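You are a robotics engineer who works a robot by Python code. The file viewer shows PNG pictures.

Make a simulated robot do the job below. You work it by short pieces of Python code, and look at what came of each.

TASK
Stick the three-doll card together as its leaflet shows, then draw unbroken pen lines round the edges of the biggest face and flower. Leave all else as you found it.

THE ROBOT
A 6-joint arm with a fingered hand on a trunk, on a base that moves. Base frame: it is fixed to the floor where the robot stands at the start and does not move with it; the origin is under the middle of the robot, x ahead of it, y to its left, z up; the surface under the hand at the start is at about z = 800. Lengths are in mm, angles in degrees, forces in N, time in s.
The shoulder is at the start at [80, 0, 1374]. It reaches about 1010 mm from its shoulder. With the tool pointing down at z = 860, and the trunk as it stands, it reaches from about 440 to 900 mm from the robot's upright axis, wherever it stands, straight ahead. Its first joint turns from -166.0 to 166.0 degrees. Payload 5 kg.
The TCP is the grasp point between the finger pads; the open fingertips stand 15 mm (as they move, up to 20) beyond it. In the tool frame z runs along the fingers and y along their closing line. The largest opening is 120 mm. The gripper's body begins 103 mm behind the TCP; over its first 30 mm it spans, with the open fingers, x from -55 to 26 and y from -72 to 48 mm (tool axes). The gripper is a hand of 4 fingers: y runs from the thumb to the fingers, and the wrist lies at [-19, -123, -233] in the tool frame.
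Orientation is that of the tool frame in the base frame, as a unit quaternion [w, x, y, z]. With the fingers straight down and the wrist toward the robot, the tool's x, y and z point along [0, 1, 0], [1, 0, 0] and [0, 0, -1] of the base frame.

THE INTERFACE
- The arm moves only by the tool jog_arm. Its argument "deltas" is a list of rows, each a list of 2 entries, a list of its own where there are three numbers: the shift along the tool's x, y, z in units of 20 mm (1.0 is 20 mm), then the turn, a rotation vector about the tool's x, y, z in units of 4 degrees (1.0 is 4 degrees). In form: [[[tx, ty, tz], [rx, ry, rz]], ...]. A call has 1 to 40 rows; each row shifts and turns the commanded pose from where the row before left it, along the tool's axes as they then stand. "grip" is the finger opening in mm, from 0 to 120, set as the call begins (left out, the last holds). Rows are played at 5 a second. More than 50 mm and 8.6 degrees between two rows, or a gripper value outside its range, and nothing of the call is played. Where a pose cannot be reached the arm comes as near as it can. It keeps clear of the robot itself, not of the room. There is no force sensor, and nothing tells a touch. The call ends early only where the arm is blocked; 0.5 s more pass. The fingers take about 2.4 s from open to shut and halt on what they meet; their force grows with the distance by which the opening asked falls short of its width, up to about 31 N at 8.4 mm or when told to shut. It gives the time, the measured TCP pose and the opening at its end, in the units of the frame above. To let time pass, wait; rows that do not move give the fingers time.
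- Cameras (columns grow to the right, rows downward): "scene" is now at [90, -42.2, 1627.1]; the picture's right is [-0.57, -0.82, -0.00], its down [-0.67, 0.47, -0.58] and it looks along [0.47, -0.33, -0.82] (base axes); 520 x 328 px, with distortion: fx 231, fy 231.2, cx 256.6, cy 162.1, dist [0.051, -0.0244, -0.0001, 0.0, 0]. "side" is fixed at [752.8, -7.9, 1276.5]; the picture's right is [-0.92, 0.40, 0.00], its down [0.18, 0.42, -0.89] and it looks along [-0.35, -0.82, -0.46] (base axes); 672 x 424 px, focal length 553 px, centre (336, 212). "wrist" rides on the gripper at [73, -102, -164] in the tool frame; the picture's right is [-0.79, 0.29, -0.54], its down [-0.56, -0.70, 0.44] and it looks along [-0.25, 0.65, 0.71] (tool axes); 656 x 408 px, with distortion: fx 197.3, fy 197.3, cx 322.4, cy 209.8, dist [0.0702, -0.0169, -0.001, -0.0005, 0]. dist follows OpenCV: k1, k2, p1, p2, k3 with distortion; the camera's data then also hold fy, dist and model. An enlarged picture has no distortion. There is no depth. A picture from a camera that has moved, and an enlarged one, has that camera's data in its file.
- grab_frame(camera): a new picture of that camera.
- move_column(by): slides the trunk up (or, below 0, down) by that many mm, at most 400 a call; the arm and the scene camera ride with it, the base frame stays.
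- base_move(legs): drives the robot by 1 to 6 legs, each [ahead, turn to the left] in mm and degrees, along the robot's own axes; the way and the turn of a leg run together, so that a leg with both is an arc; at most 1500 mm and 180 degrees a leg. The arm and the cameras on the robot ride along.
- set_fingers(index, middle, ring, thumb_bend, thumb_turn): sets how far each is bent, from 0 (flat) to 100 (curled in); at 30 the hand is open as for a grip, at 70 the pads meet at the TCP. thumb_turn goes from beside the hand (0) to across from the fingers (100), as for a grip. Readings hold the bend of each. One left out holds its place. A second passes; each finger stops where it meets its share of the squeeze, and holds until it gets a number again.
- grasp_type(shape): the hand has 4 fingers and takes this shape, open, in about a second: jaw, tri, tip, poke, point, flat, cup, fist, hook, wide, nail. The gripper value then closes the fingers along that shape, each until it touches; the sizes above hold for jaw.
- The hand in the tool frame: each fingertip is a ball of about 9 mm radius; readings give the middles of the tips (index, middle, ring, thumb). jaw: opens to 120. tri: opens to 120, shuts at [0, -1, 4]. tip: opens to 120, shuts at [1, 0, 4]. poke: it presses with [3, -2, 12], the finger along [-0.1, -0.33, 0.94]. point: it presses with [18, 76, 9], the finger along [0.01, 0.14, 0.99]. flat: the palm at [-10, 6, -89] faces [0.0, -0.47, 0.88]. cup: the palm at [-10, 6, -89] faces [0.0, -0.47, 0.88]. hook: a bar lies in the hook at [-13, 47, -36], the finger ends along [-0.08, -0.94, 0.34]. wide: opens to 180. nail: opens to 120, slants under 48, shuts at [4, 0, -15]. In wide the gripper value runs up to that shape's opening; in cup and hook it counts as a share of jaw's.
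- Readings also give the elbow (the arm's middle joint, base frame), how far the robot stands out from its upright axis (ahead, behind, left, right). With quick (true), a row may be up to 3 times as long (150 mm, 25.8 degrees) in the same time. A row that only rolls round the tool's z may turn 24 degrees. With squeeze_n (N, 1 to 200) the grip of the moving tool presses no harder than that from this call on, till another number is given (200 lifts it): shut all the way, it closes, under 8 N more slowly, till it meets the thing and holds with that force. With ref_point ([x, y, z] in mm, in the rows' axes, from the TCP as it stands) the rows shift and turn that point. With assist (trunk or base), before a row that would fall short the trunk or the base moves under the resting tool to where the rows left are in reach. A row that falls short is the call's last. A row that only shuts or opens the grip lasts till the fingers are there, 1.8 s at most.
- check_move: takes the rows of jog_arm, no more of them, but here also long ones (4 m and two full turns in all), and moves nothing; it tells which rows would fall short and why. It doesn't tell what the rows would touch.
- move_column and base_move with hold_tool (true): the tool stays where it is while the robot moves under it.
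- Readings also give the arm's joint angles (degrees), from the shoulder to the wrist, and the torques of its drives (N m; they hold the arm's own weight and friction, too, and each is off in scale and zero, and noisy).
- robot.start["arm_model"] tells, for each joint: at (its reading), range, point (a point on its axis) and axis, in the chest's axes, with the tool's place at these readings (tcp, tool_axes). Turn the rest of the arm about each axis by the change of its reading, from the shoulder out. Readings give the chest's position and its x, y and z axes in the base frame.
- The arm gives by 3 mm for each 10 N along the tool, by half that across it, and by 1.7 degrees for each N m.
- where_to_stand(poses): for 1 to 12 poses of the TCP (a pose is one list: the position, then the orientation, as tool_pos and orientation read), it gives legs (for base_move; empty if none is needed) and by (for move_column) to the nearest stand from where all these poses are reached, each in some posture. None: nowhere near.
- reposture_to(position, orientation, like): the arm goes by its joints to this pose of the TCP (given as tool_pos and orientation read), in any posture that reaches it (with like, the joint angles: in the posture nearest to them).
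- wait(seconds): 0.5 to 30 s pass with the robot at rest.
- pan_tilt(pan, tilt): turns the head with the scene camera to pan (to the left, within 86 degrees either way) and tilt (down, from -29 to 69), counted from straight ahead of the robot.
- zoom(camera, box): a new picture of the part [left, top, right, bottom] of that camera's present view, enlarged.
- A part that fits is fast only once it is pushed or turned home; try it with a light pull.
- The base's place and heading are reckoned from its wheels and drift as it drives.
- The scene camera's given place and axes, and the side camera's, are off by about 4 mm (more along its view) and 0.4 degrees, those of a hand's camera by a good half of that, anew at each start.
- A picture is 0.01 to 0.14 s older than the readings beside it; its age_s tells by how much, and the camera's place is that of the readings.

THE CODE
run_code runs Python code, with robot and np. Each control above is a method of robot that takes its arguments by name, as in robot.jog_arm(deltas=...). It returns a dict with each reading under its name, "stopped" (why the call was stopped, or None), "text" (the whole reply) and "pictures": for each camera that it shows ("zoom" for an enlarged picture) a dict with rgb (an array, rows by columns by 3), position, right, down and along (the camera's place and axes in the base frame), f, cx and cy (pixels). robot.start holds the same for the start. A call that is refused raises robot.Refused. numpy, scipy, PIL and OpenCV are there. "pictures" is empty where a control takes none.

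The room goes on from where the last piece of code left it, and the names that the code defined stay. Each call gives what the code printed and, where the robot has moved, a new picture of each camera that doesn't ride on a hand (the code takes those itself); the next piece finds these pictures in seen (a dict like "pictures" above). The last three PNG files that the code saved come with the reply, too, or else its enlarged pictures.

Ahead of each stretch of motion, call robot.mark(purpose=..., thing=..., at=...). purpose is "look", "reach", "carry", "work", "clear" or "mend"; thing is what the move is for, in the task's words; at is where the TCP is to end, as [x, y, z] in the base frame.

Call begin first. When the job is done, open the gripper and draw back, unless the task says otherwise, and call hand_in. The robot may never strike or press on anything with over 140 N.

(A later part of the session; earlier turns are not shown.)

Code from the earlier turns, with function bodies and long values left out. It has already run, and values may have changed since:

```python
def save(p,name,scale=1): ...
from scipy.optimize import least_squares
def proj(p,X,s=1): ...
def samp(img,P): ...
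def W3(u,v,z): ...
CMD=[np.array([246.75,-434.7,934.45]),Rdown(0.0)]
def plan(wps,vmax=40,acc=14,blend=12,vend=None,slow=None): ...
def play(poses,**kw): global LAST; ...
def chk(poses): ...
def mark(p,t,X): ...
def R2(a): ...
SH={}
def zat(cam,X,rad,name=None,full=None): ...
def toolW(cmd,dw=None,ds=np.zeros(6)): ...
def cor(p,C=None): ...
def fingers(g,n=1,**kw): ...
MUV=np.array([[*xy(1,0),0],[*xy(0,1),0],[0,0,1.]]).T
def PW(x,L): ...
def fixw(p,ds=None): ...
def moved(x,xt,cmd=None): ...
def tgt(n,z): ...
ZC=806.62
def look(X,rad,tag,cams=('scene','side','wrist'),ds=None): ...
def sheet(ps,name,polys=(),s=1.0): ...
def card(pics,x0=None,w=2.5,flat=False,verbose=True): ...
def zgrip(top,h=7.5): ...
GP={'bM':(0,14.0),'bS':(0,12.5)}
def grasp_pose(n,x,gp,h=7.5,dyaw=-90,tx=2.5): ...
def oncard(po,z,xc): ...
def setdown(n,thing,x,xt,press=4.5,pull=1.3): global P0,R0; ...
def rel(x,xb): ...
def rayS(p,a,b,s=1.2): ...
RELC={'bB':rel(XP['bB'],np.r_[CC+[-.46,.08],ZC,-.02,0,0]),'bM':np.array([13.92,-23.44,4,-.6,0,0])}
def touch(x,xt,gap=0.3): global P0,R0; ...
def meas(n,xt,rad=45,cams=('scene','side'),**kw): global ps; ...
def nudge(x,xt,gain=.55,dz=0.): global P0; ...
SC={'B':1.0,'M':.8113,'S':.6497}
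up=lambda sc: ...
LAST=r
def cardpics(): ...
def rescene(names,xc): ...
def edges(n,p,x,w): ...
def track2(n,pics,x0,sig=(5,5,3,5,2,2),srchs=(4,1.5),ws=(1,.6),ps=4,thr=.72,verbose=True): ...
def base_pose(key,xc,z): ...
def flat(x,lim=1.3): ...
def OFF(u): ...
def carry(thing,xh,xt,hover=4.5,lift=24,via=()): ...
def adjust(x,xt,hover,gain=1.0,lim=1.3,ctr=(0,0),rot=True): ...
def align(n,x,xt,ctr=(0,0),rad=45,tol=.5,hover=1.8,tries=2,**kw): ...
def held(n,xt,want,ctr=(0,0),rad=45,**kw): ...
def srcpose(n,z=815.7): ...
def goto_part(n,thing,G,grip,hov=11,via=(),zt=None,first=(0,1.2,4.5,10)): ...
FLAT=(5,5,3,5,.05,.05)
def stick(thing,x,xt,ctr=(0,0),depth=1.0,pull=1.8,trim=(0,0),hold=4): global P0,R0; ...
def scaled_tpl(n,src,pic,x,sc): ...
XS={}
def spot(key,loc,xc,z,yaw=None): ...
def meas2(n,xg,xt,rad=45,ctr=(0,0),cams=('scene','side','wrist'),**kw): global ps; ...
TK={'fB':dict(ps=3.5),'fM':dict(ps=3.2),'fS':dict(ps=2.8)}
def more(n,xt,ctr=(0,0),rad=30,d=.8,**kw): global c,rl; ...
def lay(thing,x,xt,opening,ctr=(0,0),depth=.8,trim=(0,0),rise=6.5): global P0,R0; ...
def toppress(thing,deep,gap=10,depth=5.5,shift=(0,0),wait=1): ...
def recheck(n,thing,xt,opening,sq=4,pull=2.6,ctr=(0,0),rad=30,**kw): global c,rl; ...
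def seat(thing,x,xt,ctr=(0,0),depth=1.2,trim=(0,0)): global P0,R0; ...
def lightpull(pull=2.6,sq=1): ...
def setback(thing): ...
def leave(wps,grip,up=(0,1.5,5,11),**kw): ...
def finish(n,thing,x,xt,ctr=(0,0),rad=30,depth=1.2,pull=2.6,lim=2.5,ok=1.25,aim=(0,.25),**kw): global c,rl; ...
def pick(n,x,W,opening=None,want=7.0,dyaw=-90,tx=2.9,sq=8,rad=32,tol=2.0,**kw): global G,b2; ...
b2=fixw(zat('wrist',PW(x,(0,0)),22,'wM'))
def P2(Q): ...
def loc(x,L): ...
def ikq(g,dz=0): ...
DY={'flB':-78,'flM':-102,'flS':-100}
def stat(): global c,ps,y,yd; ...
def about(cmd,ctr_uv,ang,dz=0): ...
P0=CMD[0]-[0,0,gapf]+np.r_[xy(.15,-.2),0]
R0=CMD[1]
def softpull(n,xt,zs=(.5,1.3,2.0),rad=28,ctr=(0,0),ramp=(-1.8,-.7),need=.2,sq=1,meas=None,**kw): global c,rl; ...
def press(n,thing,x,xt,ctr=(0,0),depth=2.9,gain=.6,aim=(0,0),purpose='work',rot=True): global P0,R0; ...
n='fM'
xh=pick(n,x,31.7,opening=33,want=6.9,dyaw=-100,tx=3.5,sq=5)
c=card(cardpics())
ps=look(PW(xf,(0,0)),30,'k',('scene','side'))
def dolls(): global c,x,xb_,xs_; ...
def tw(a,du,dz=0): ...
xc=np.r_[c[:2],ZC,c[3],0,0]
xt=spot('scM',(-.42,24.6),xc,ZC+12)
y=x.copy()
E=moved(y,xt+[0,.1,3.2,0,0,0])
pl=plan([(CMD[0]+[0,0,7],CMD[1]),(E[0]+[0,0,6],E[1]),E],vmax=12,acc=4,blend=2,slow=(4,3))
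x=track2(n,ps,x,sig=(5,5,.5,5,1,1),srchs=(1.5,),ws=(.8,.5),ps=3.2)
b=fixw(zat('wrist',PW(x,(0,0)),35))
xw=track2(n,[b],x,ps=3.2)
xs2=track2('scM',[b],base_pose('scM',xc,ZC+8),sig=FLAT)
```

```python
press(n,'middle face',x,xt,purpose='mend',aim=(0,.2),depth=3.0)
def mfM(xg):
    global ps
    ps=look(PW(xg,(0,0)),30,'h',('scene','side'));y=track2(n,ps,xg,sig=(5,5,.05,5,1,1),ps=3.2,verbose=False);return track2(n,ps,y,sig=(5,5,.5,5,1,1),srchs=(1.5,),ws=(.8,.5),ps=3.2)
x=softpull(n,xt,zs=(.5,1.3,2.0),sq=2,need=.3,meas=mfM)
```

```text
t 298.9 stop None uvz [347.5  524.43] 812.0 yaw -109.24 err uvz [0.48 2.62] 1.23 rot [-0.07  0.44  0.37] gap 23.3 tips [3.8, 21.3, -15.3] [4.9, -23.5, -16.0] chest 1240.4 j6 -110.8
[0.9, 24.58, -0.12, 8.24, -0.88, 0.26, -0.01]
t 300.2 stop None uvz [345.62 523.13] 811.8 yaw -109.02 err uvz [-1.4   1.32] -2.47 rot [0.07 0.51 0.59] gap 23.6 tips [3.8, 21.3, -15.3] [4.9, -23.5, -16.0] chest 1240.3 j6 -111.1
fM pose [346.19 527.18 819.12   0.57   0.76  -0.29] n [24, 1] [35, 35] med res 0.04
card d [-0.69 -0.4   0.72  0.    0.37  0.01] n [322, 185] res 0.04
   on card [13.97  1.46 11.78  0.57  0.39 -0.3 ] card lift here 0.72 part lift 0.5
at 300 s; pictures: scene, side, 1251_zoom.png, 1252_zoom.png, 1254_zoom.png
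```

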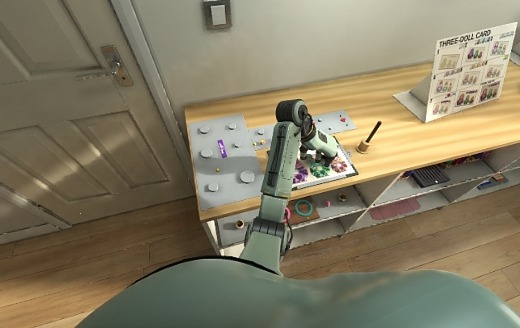

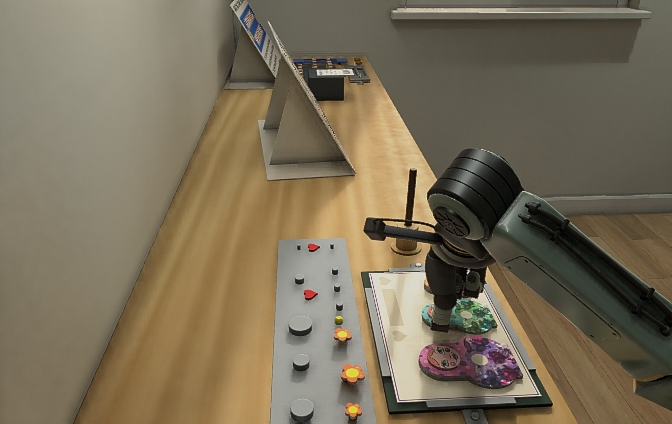

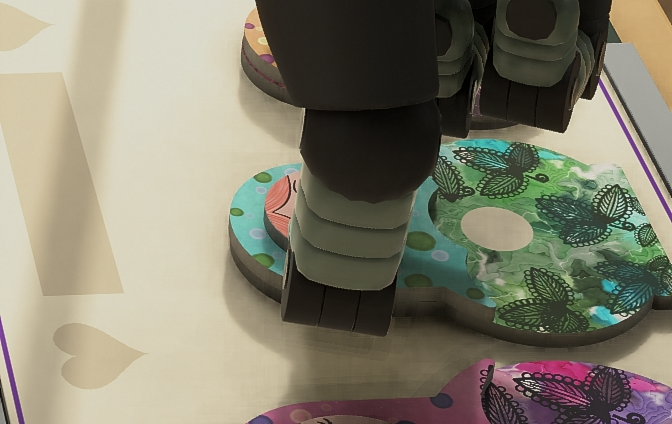

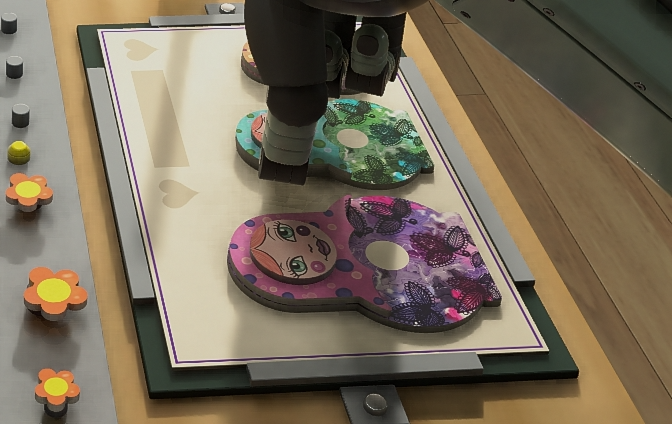

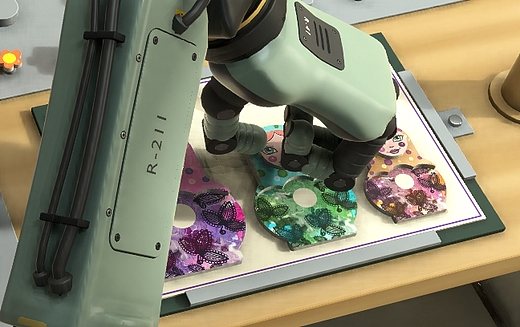

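```python
RELC['fM']=np.array([13.97,1.46,12,.57,0,0]);RELC['scM']=np.array([14.26,-23.45,8,-.15,0,0]);RELC['bM']=np.array([14.32,-23.99,4,.16,0,0])
n='flB';xs=XS[n];G=grasp_pose(n,xs,GP[n],h=8,dyaw=DY[n],tx=3.3)
mark('clear','middle face',CMD[0]+[0,0,15])
goto_part(n,'big flower',G,33,hov=9,first=(-.5,-.5,0,3.5,9),zt=832)
def allparts(names,cams=('scene',)):
    c=card(cardpics());cf=np.r_[c[:2],ZC,c[3],0,0];out={}
    for k in names:
        b0=base_pose(k,cf,ZC+RELC[k][2]);pp=look(PW(b0,(0,0)),np.abs(SH[k]).max()+8,'k',cams)
        y=track2(k,pp,b0,sig=(5,5,.01,8,.01,.01),verbose=False,**TK.get(k,{}));out[k]=y;print(k,(rel(y,cf)-RELC[k])[[0,1,3]])
    return cf,pp
xc,pp=allparts(['fM','scM','bM','fS','fB'])
b=fixw(zat('wrist',PW(xs,(0,0)),30));x=track2(n,[b],xs,sig=FLAT,**TK[n]);print(x-xs)
sheet([b,zat('scene',W3(347,510,ZC+8),50)],'a.png',[(PW(x,SH[n]),(0,255,255))],1.4)
```

```text
t 304.3 stop None uvz [244.7 655.2] 818.0 yaw -77.92 err uvz [-0.41  2.71] -0.82 rot [0.14 0.48 0.16] gap 32.7 tips [3.4, 26.3, -14.6] [2.7, -26.6, -16.6] chest 1240.3 j6 -99.4
card d [-0.29 -0.36 -0.05  0.03 -0.11  0.05] n [148, 402] res 0.07
fM [-0.12 -0.01  0.38]
scM [-0.13 -0.09  0.53]
bM [-0.1  -0.11  0.07]
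fS [ 0.02 -0.2   0.11]
fB [-0.04  0.14  0.06]
flB pose [244.8  654.13 814.29  -0.33   0.    -0.  ] n [] [198] med res 0.04
[ 1.88 -0.96 -1.46 -0.12  0.   -0.  ]
at 304 s; pictures: scene, side, a.png
```

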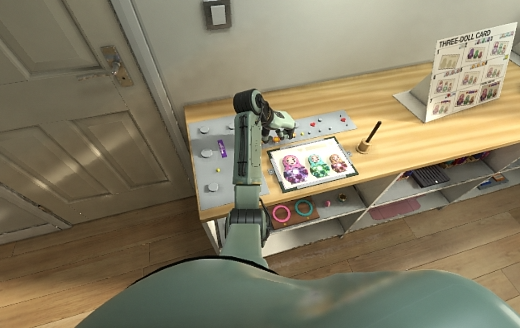

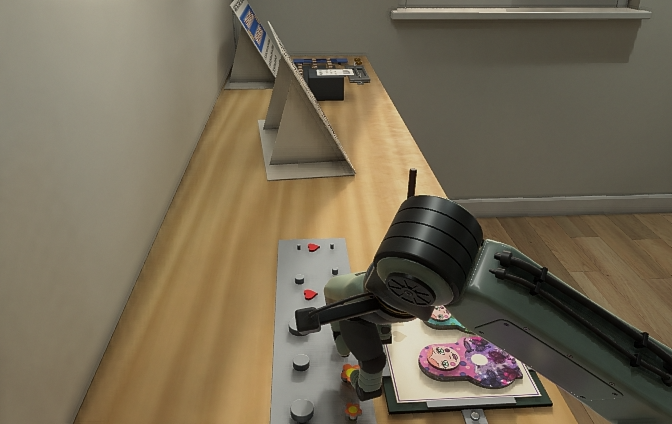

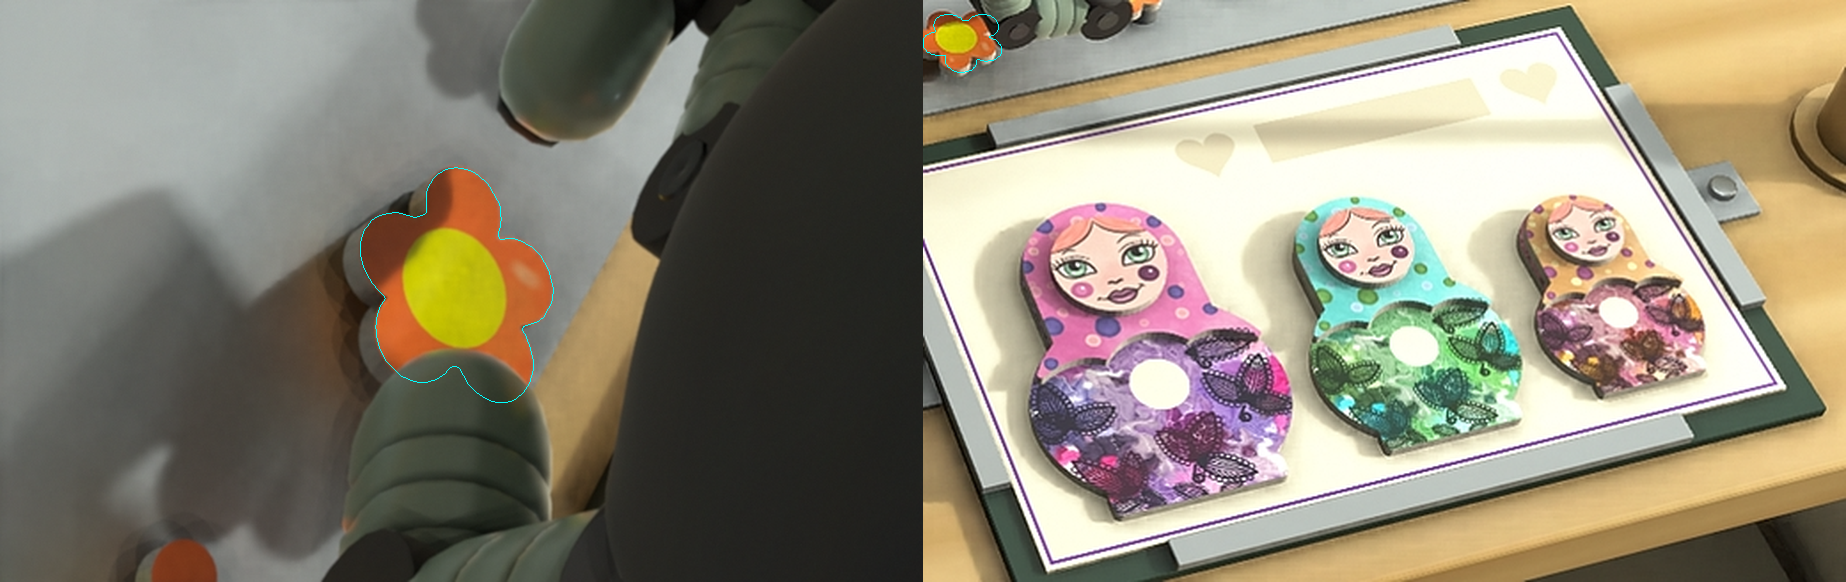

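```python
ZF=(5,5,.005,8,.01,.01)
def wsee(n,x,rad=28):
    global b2
    b2=fixw(zat('wrist',PW(x,(0,0)),rad,'wM'));y=x.copy()
    if TK[n].get('srchs',1)==():y=track2(n,[b2],y,sig=ZF,srchs=(),ws=(2.2,1.6),verbose=False)
    return track2(n,[b2],y,sig=ZF,**TK[n])
def pick2(n,xs,x,W,want=7.3,dyaw=-90,tx=3.3,sq=5,opening=None,tol=2.2,see=None,ty=0):
    """xs: place by the fixed cameras; x: as the hand camera sees it from the hover"""
    global G,xh
    see=see or wsee
    xg=xs.copy();xg[:2]+=.6*(x[:2]-xs[:2]);G=grasp_pose(n,xg,GP[n],h=15-want,dyaw=dyaw,tx=tx);G=(G[0]-G[1]@np.array([0,ty,0]),G[1])
    pl=plan([(G[0]+[0,0,4],G[1]),G],vmax=5,acc=3,blend=2);play(pl,**({} if opening is None else {'grip':opening}))
    x=see(n,xg);T=toolW(CMD);t=T[1].T@(PW(x,GP[n])-T[0]);print('part in tool',t)
    if abs(t[0]-tx)>1.7 or abs(t[1]-ty)>2.2:
        G=(G[0]+.8*G[1]@np.array([t[0]-tx,t[1]-ty,0]),G[1]);play([G,G,G]);x=see(n,x);T=toolW(CMD);print('part in tool',T[1].T@(PW(x,GP[n])-T[0]))
    r=fingers(0,squeeze_n=sq)
    xh=see(n,x);print('held in tool',T[1].T@(PW(xh,GP[n])-T[0]))
    if abs(r['finger_gap']-(W-8.3))>tol:save(b2,'a.png',2);raise RuntimeError('odd gap')
    return xh
x=wsee(n,xs-[0,0,.4,0,0,0]);print(x-xs)
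xh=pick2(n,xs,x,30.1,dyaw=DY[n],sq=5,ty=-.5)
sheet([b2],'a.png',[(PW(xh,SH[n]),(0,255,255))],1.5)
```

```text
flB pose [244.   654.45 815.35  -0.32   0.     0.  ] n [] [194] med res 0.05
[ 1.08 -0.64 -0.4  -0.11  0.    0.  ]
t 305.3 stop None uvz [244.07 654.87] 807.6 yaw -77.81 err uvz [-2.18  2.67] -1.92 rot [0.13 0.36 0.27] gap 32.7 tips [3.4, 26.3, -14.6] [2.7, -26.6, -16.6] chest 1240.3 j6 -98.1
flB pose [244.2  654.21 815.75  -0.33   0.     0.  ] n [] [223] med res 0.04
part in tool [ 2.68  0.02 -7.3 ]
t 306.6 stop None uvz [244.13 655.32] 808.0 yaw -77.69 err uvz [-2.12  3.11] -1.52 rot [0.01 0.26 0.39] gap 21.6 tips [4.0, 20.5, -14.1] [2.6, -22.7, -16.4] chest 1240.4 j6 -98.1
flB pose [242.71 654.74 815.75   0.43   0.     0.  ] n [] [174] med res 0.07
held in tool [ 3.51 -1.35 -7.3 ]
at 307 s; pictures: scene, side, a.png
```

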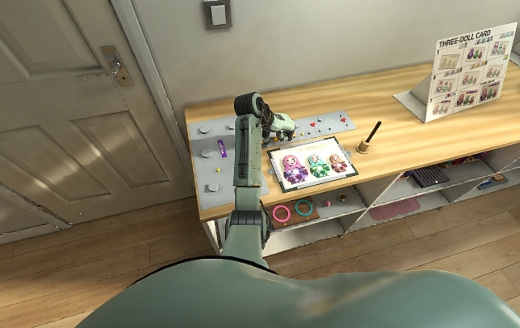

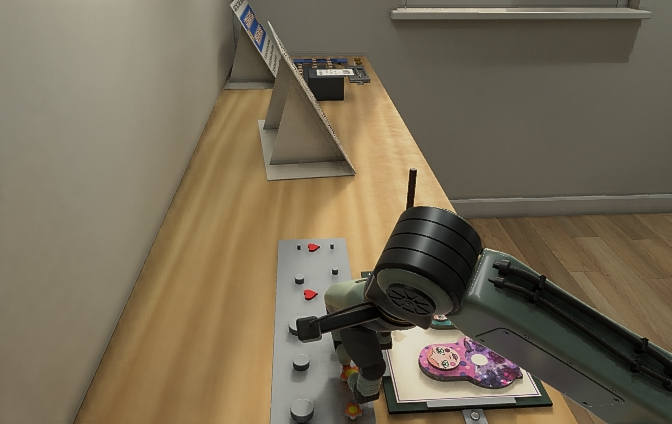

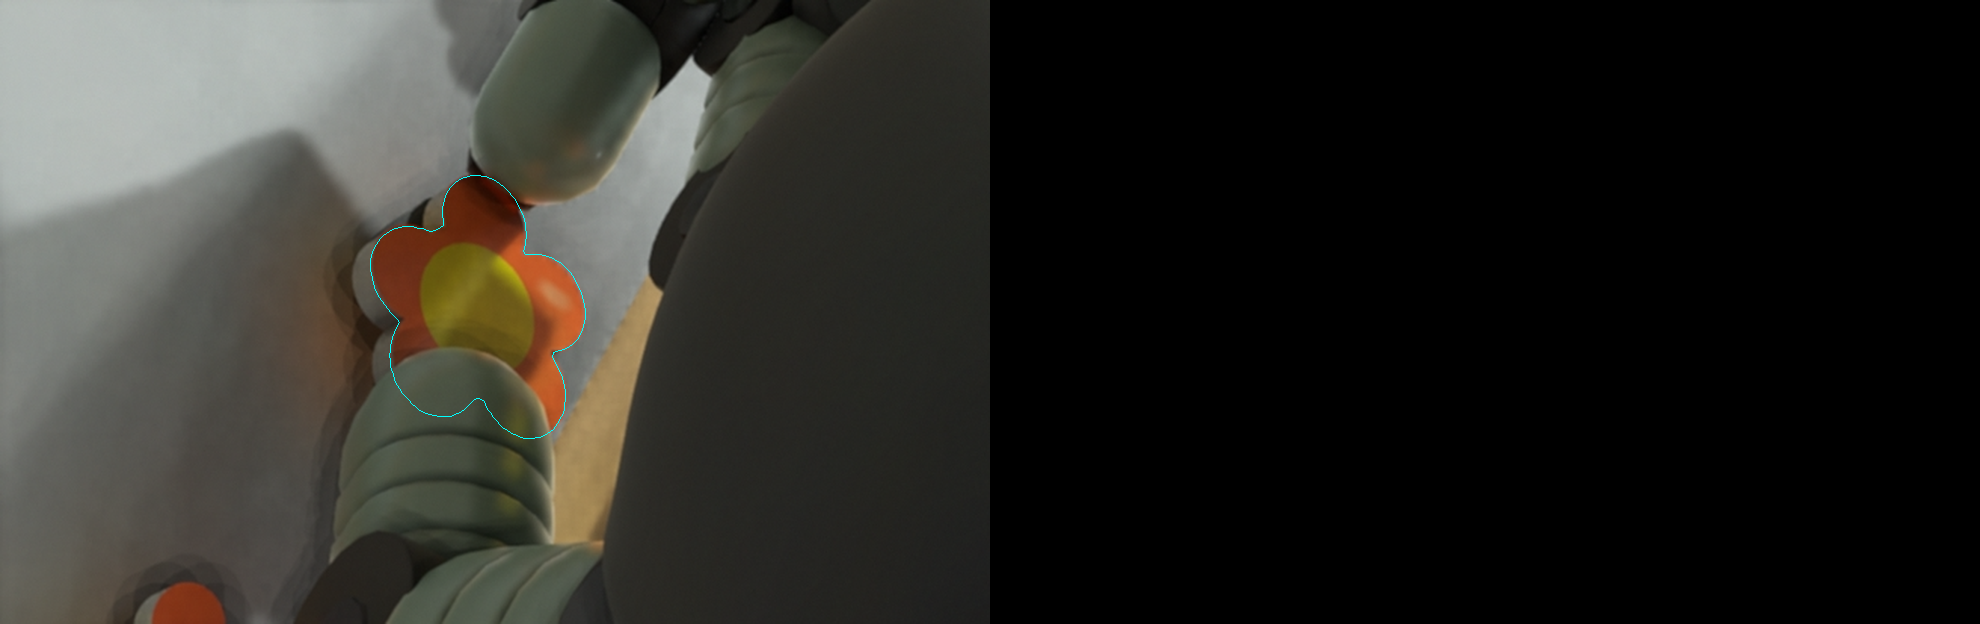

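```python
def fitdisc(pics,x0,r0,z,w=2.0,dark_out=True,chan=lambda c:c.min(-1),free_r=True):
    """circle edge fit in the plane z; bright inside"""
    c2=np.array(x0[:2],float);r=r0
    for ww in(w,1.0):
        an=np.linspace(0,2*np.pi,90,endpoint=False);N=np.c_[np.cos(an),np.sin(an)];ts=np.arange(-ww-.6,ww+.61,.1);Q=[]
        for p in pics:
            L=c2+(r+ts)[None,:,None]*N[:,None];X=np.concatenate([L,np.full(L.shape[:2]+(1,),z)],-1)@MUV.T
            g=chan(samp(p['rgb'],proj(cor(p),X)).astype(float));from scipy.ndimage import gaussian_filter1d as gf
            dg=-gf(g,3,axis=1,order=1)*(1 if dark_out else -1);dg[:,:5]=0;dg[:,-5:]=0;k=dg.argmax(1);ok=dg.max(1)>.35*np.median(dg.max(1))+.3
            Q.append((c2+(r+ts[k])[:,None]*N)[ok])
        Q=np.concatenate(Q);s=least_squares(lambda y:np.r_[np.linalg.norm(Q-y[:2],axis=1)-y[2],(y[2]-r0)*(.01 if free_r else 30)],[*c2,r],loss='cauchy',f_scale=.15);c2,r=s.x[:2],s.x[2]
    return c2,r,np.median(np.abs(s.fun))
for s in 'BMS':
    t=spot('b'+s,np.array((1.8,-15.4))*SC[s],xc,ZC+4);p=zat('scene',PW(t,(0,0)),20)
    c2,r,e_=fitdisc([p],t,9*SC[s],ZC+4);b0=base_pose('b'+s,xc,ZC+4);print(s,c2-t[:2],round(r,2),round(e_,2),R2(-b0[3])@(c2-b0[:2])/SC[s])
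```

```text
B [-0.23 -0.02] 10.0 0.01 [  1.57 -15.42]
M [-0.15 -0.39] 8.14 0.09 [  1.61 -15.87]
S [-0.46 -0.13] 6.54 0.02 [  1.09 -15.61]
at 307 s; pictures: 1286_zoom.png, 1288_zoom.png, 1290_zoom.png
```

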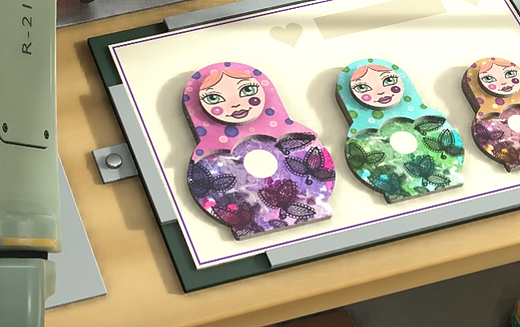

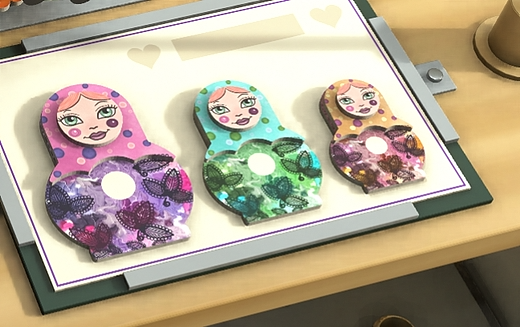

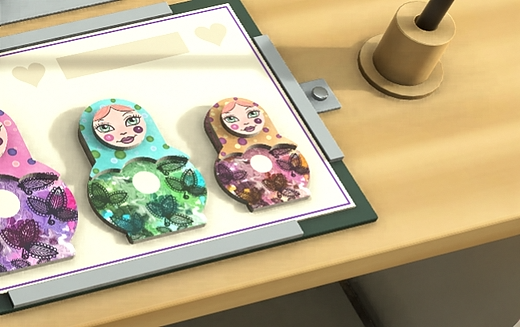

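```python
FL0=np.array((1.65,-15.5));xt=spot('bB',FL0,xc,ZC+8);print(xt,np.mean(SH['flB'],0))
carry('big flower',xh,xt,hover=5,lift=24)
def fmeas(xg,cams=('scene','side'),zs=1.2):
    global ps
    ps=look(PW(xg,(0,0)),24,'h',cams);y=track2(n,ps,xg,sig=(5,5,.02,5,.01,.01),srchs=(),ws=(2.2,1.5),verbose=False)
    y=track2(n,ps,y,sig=(5,5,zs,5,1,1),srchs=(),ws=(1.2,.8,.5));print('   off',y-xt);return y
x=fmeas(xt+[0,0,5,0,0,0]);b=fixw(zat('wrist',PW(x,(0,0)),30));sheet(ps+[b],'a.png',[(PW(x,SH[n]),(0,255,255))],1.4)
```

```text
[261.17 497.48 814.62   0.03   0.     0.  ] [ 0.74 -0.39]
t 309.3 stop None uvz [264.81 496.42] 812.5 yaw -78.38 err uvz [0.58 1.46] -0.43 rot [0.24 0.24 0.1 ] gap 21.7 tips [4.0, 18.8, -14.7] [2.0, -23.0, -16.2] chest 1240.3 j6 -104.4
flB pose [260.89 497.23 819.72   2.47   0.26   1.29] n [] [112, 151] med res 0.05
   off [-0.28 -0.25  5.1   2.44  0.26  1.29]
at 309 s; pictures: scene, side, a.png
```

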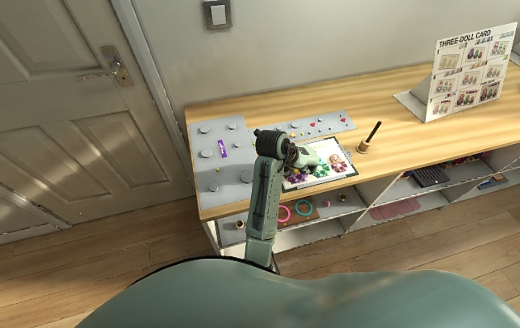

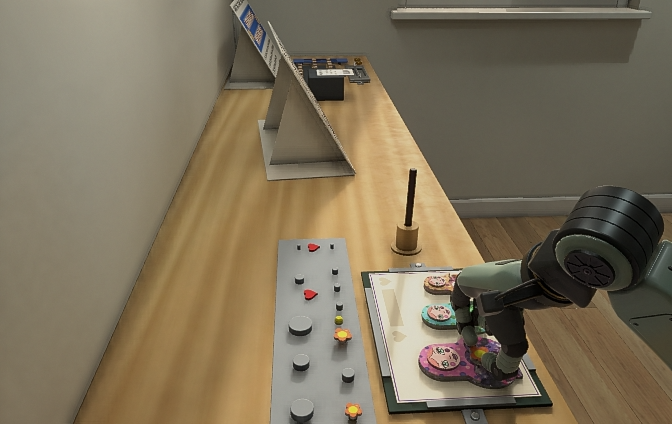

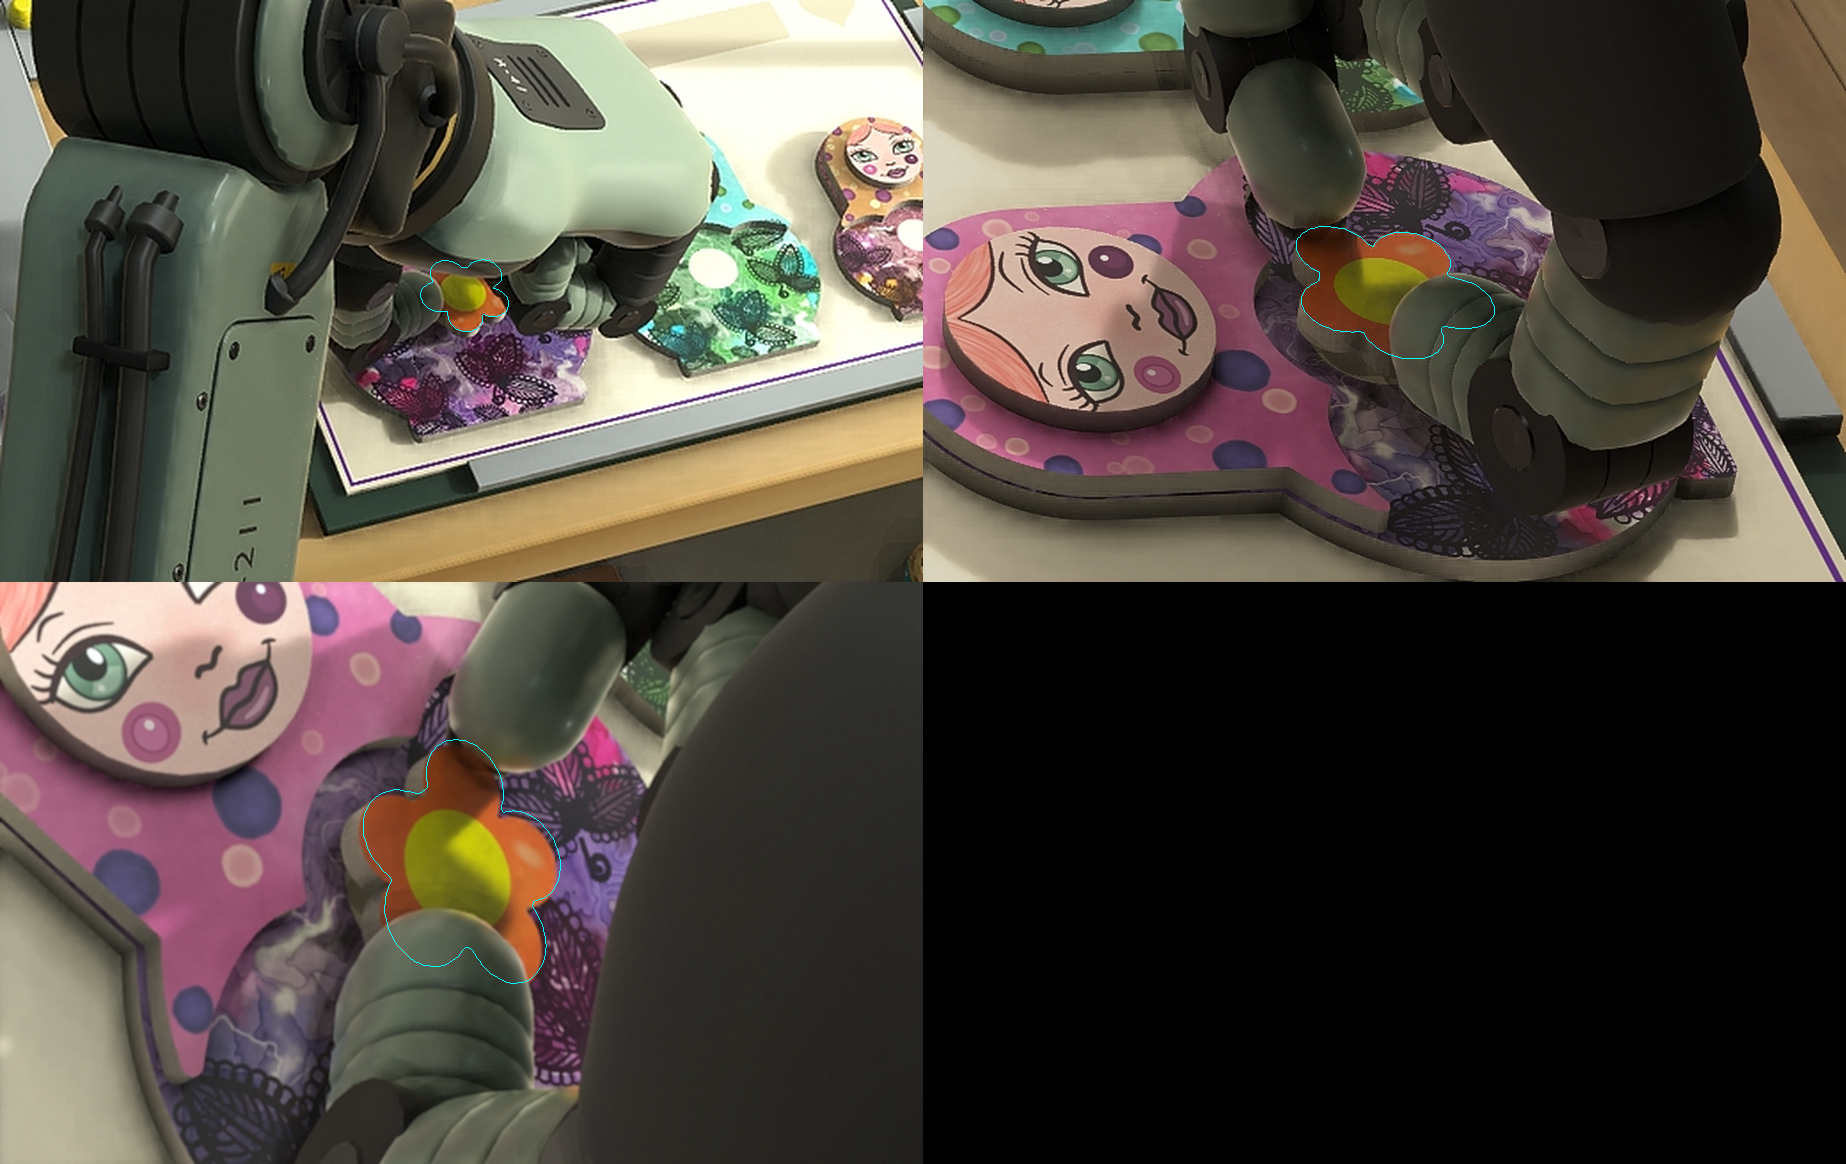

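```python
def lower(x,xt,hv=2.0,gain=.7,ctr=(0,0),aim=(0,.1),tl=0):
    y=x.copy();y[4:]=[a*.7 if abs(a)>1.8 and tl else 0 for a in y[4:]];y[:3]+=MUV.T@(PW(x,ctr)-PW(y,ctr));t=xt+np.r_[aim,hv,0,0,0];E=moved(y,t);d=PW(t,ctr)-PW(y,ctr);d[2]=0;E=(E[0]-(1-gain)*d,E[1])
    pl=plan([E],vmax=2.2,acc=2.5);return play(pl+[pl[-1]])
lower(x,xt);x=fmeas(xt+[0,0,2,0,0,0])
if np.hypot(*(x-xt)[:2])<1.1 and abs(x[3]-xt[3])<2.5 and x[2]-xt[2]>.7:
    print(LAST['joint torques']);press(n,'big flower',x,xt,depth=3.0,gain=.5)
    x=softpull(n,xt,zs=(.4,1.2,1.9),sq=2,need=.25,meas=fmeas)
b=fixw(zat('wrist',PW(x,(0,0)),30));sheet(ps+[b],'a.png',[(PW(x,SH[n]),(0,255,255))],1.4)
```

```text
t 310.2 stop None uvz [264.96 496.58] 808.2 yaw -80.57 err uvz [0.58 1.46] -1.63 rot [0.11 0.02 0.35] gap 21.7 tips [4.0, 18.8, -14.7] [2.0, -23.0, -16.2] chest 1240.3 j6 -104.8
flB pose [260.98 497.42 816.53  -0.22   0.35   1.4 ] n [] [99, 149] med res 0.06
   off [-0.2  -0.05  1.91 -0.25  0.35  1.4 ]
[0.28, 21.14, -0.11, 8.79, -1.15, 0.68, 0.05]
t 311.7 stop None uvz [263.97 497.61] 806.4 yaw -80.46 err uvz [-0.52  2.45] 1.48 rot [-0.01  0.03  0.47] gap 22.1 tips [3.8, 18.4, -15.2] [3.0, -23.1, -16.1] chest 1240.4 j6 -104.2
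[0.99, 16.98, -0.21, 7.1, -0.81, 0.04, -0.16]
t 312.8 stop None uvz [263.16 496.9 ] 807.5 yaw -80.46 err uvz [-1.33  1.75] -0.82 rot [0.12 0.14 0.47] gap 20.9 tips [3.8, 18.7, -13.7] [3.0, -23.1, -16.1] chest 1240.3 j6 -104.6
flB pose [260.68 498.46 814.65  -0.11  -0.43   0.31] n [] [86, 153] med res 0.07
   off [-0.49  0.99  0.03 -0.14 -0.43  0.31]
card d [-0.67 -0.48  0.08 -0.01 -0.1   0.03] n [263, 289] res 0.07
   on card [-71.55 -27.28   7.87  -0.1   -0.33   0.29] card lift here 0.17 part lift 0.03
t 313.3 stop None uvz [262.97 496.84] 807.7 yaw -80.46 err uvz [-1.52  1.68] -1.42 rot [0.14 0.37 0.47] gap 20.9 tips [3.8, 18.7, -13.7] [3.0, -23.1, -16.1] chest 1239.4 j6 -104.7
flB pose [260.57 498.49 814.7   -0.02  -0.27   0.21] n [] [90, 150] med res 0.07
   off [-0.61  1.01  0.08 -0.05 -0.27  0.21]
card d [-0.69 -0.48  0.07 -0.02 -0.1   0.03] n [263, 288] res 0.06
   on card [-71.64 -27.27   7.93  -0.    -0.17   0.18] card lift here 0.16 part lift 0.08
t 313.8 stop None uvz [262.08 496.63] 806.7 yaw -80.57 err uvz [-2.4   1.48] -3.12 rot [0.23 0.13 0.35] gap 20.7 tips [3.8, 18.7, -13.7] [3.0, -23.1, -16.1] chest 1239.4 j6 -104.8
flB pose [260.64 498.48 814.69  -0.13  -0.26   0.2 ] n [] [94, 149] med res 0.07
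   off [-0.54  1.    0.07 -0.16 -0.26  0.2 ]
card d [-0.68 -0.47  0.08 -0.02 -0.09  0.04] n [259, 285] res 0.06
   on card [-71.58 -27.29   7.89  -0.11  -0.17   0.16] card lift here 0.18 part lift 0.07
at 314 s; pictures: scene, side, a.png
```

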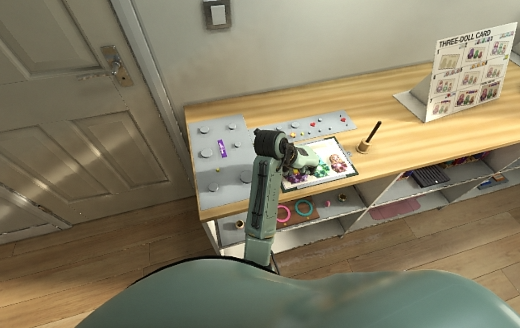

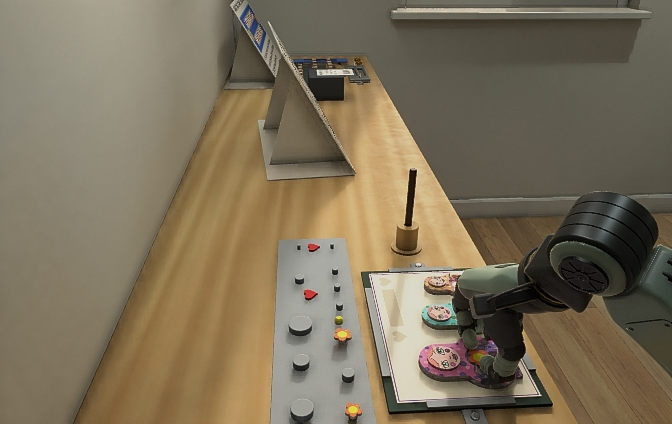

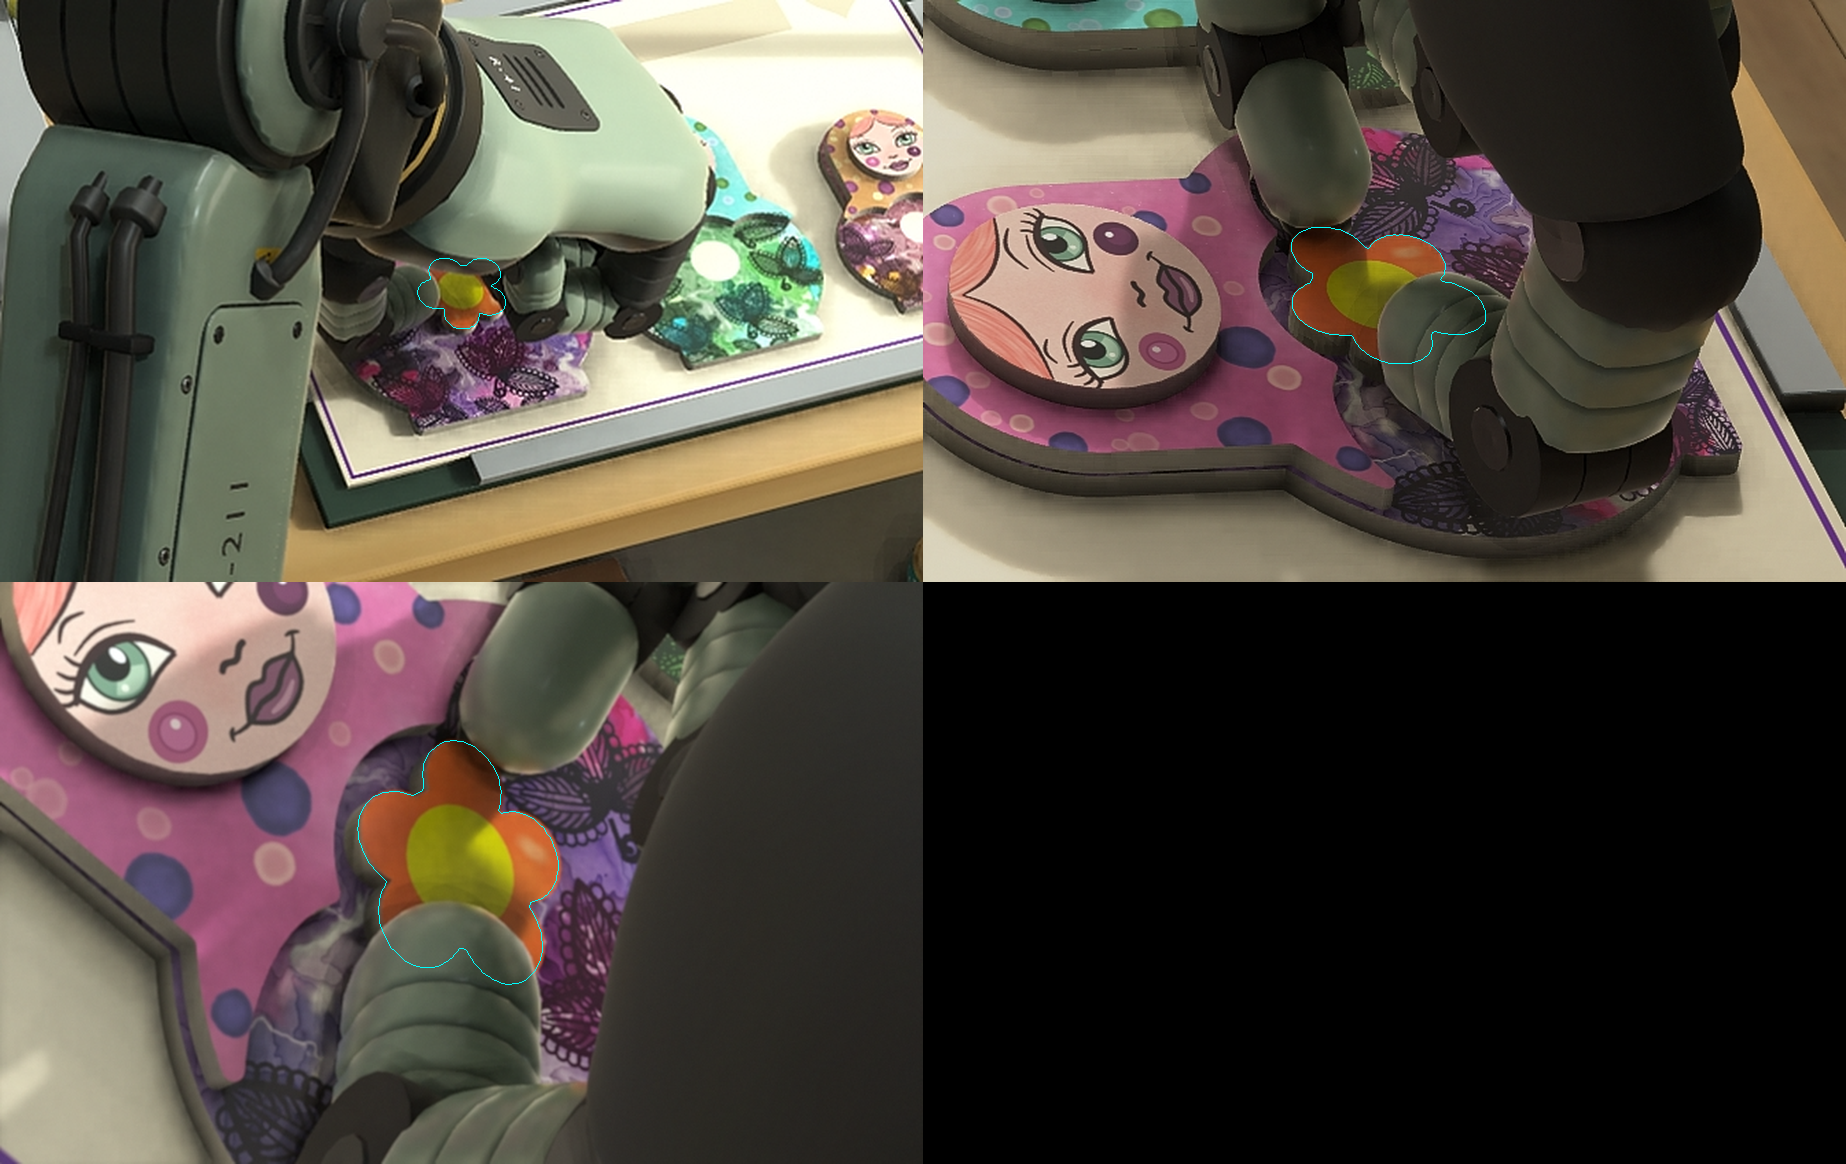

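```python
x=softpull(n,xt,zs=(2.7,3.4),ramp=(),sq=2,need=.35,meas=fmeas);print(LAST['joint torques'])
```

```text
t 314.5 stop None uvz [263.92 496.85] 808.3 yaw -80.57 err uvz [-0.57  1.69] -2.32 rot [0.12 0.14 0.35] gap 20.3 tips [3.8, 18.7, -13.7] [3.0, -23.1, -16.1] chest 1239.4 j6 -105.0
flB pose [260.73 498.64 816.37  -0.08  -0.17   0.43] n [] [101, 151] med res 0.06
   off [-0.44  1.17  1.75 -0.11 -0.17  0.43]
card d [-0.62 -0.31  1.14 -0.02 -0.1   0.52] n [260, 285] res 0.07
   on card [-71.62 -27.28   7.91  -0.06  -0.07  -0.09] card lift here 1.84 part lift 1.75
[0.68, 21.84, -0.82, 9.59, -1.1, 0.6, 0.05]
at 315 s; pictures: scene, side, 1337_zoom.png, 1338_zoom.png, 1340_zoom.png
```

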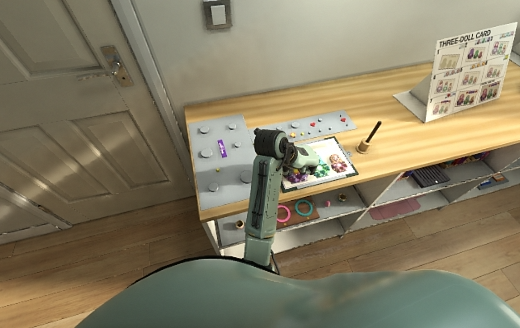

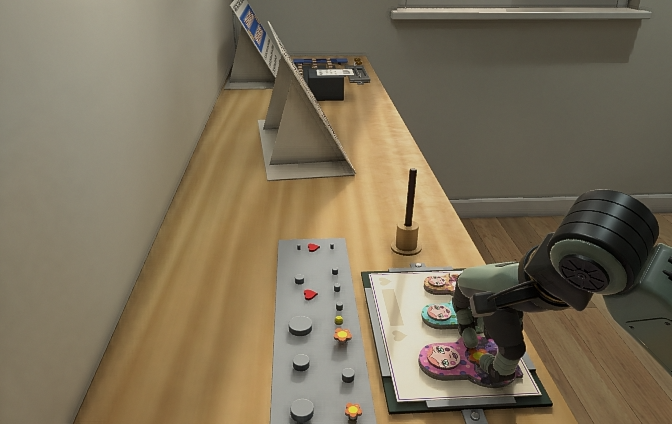

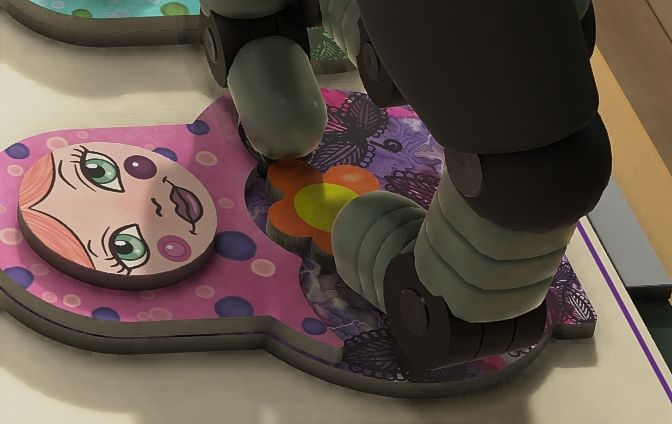

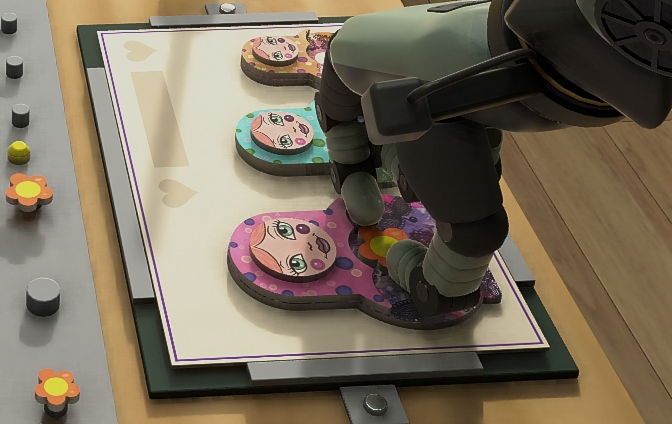

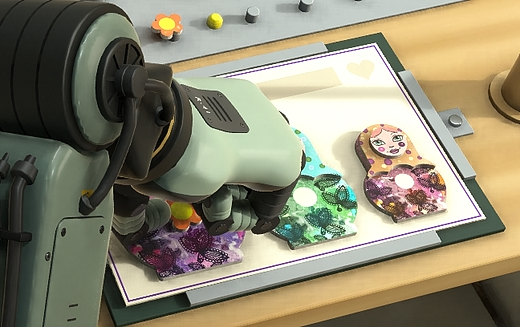

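```python
RELC['flB']=np.array([-71.62,-27.28,8,-.06,0,0])
mark('clear','big flower',CMD[0]+[0,0,15])
play([(P0+[0,0,d],R0) for d in(1.7,1.0,.9)])
n='flM';xs=XS[n];G=grasp_pose(n,xs,GP[n],h=7.7,dyaw=DY[n],tx=3.3)
goto_part(n,'middle flower',G,25.5,hov=9,first=(0,0,1,5,11),zt=831)
xc,pp=allparts(['flB','fB']) if False else (card(cardpics()),None);xc=np.r_[xc[:2],ZC,xc[3],0,0]
x=wsee(n,xs-[0,0,.3,0,0,0]);print(x-xs)
b0=base_pose('flB',xc,ZC+8);pp=look(PW(b0,(0,0)),25,'k',('scene','side'));print(rel(track2('flB',pp,b0,**TK['flB']),xc))
sheet([b2]+pp,'a.png',[(PW(x,SH[n]),(0,255,255))],1.4)
```

```text
t 315.2 stop None uvz [264.02 496.25] 806.6 yaw -80.57 err uvz [-0.47  1.1 ] -2.22 rot [0.12 0.14 0.35] gap 21.4 tips [3.8, 20.0, -14.1] [3.0, -23.1, -16.1] chest 1239.4 j6 -104.8
t 318.5 stop None uvz [310.29 659.41] 817.1 yaw -102.28 err uvz [-1.96  2.89] -1.63 rot [0.18 0.27 0.41] gap 26.7 tips [3.6, 22.8, -14.7] [3.0, -23.1, -16.1] chest 1239.4 j6 -103.0
card d [-0.68  0.25 -0.04  0.01 -0.09  0.08] n [196, 391] res 0.08
flM pose [312.99 660.43 815.4   -0.86   0.     0.  ] n [] [183] med res 0.04
[ 0.66 -0.53 -0.3  -0.04  0.    0.  ]
flB pose [260.63 499.12 814.64  -0.09   0.01  -0.12] n [] [214, 224] med res 0.06
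[-71.6  -27.31   8.02  -0.1    0.01  -0.12]
at 318 s; pictures: scene, side, a.png
```

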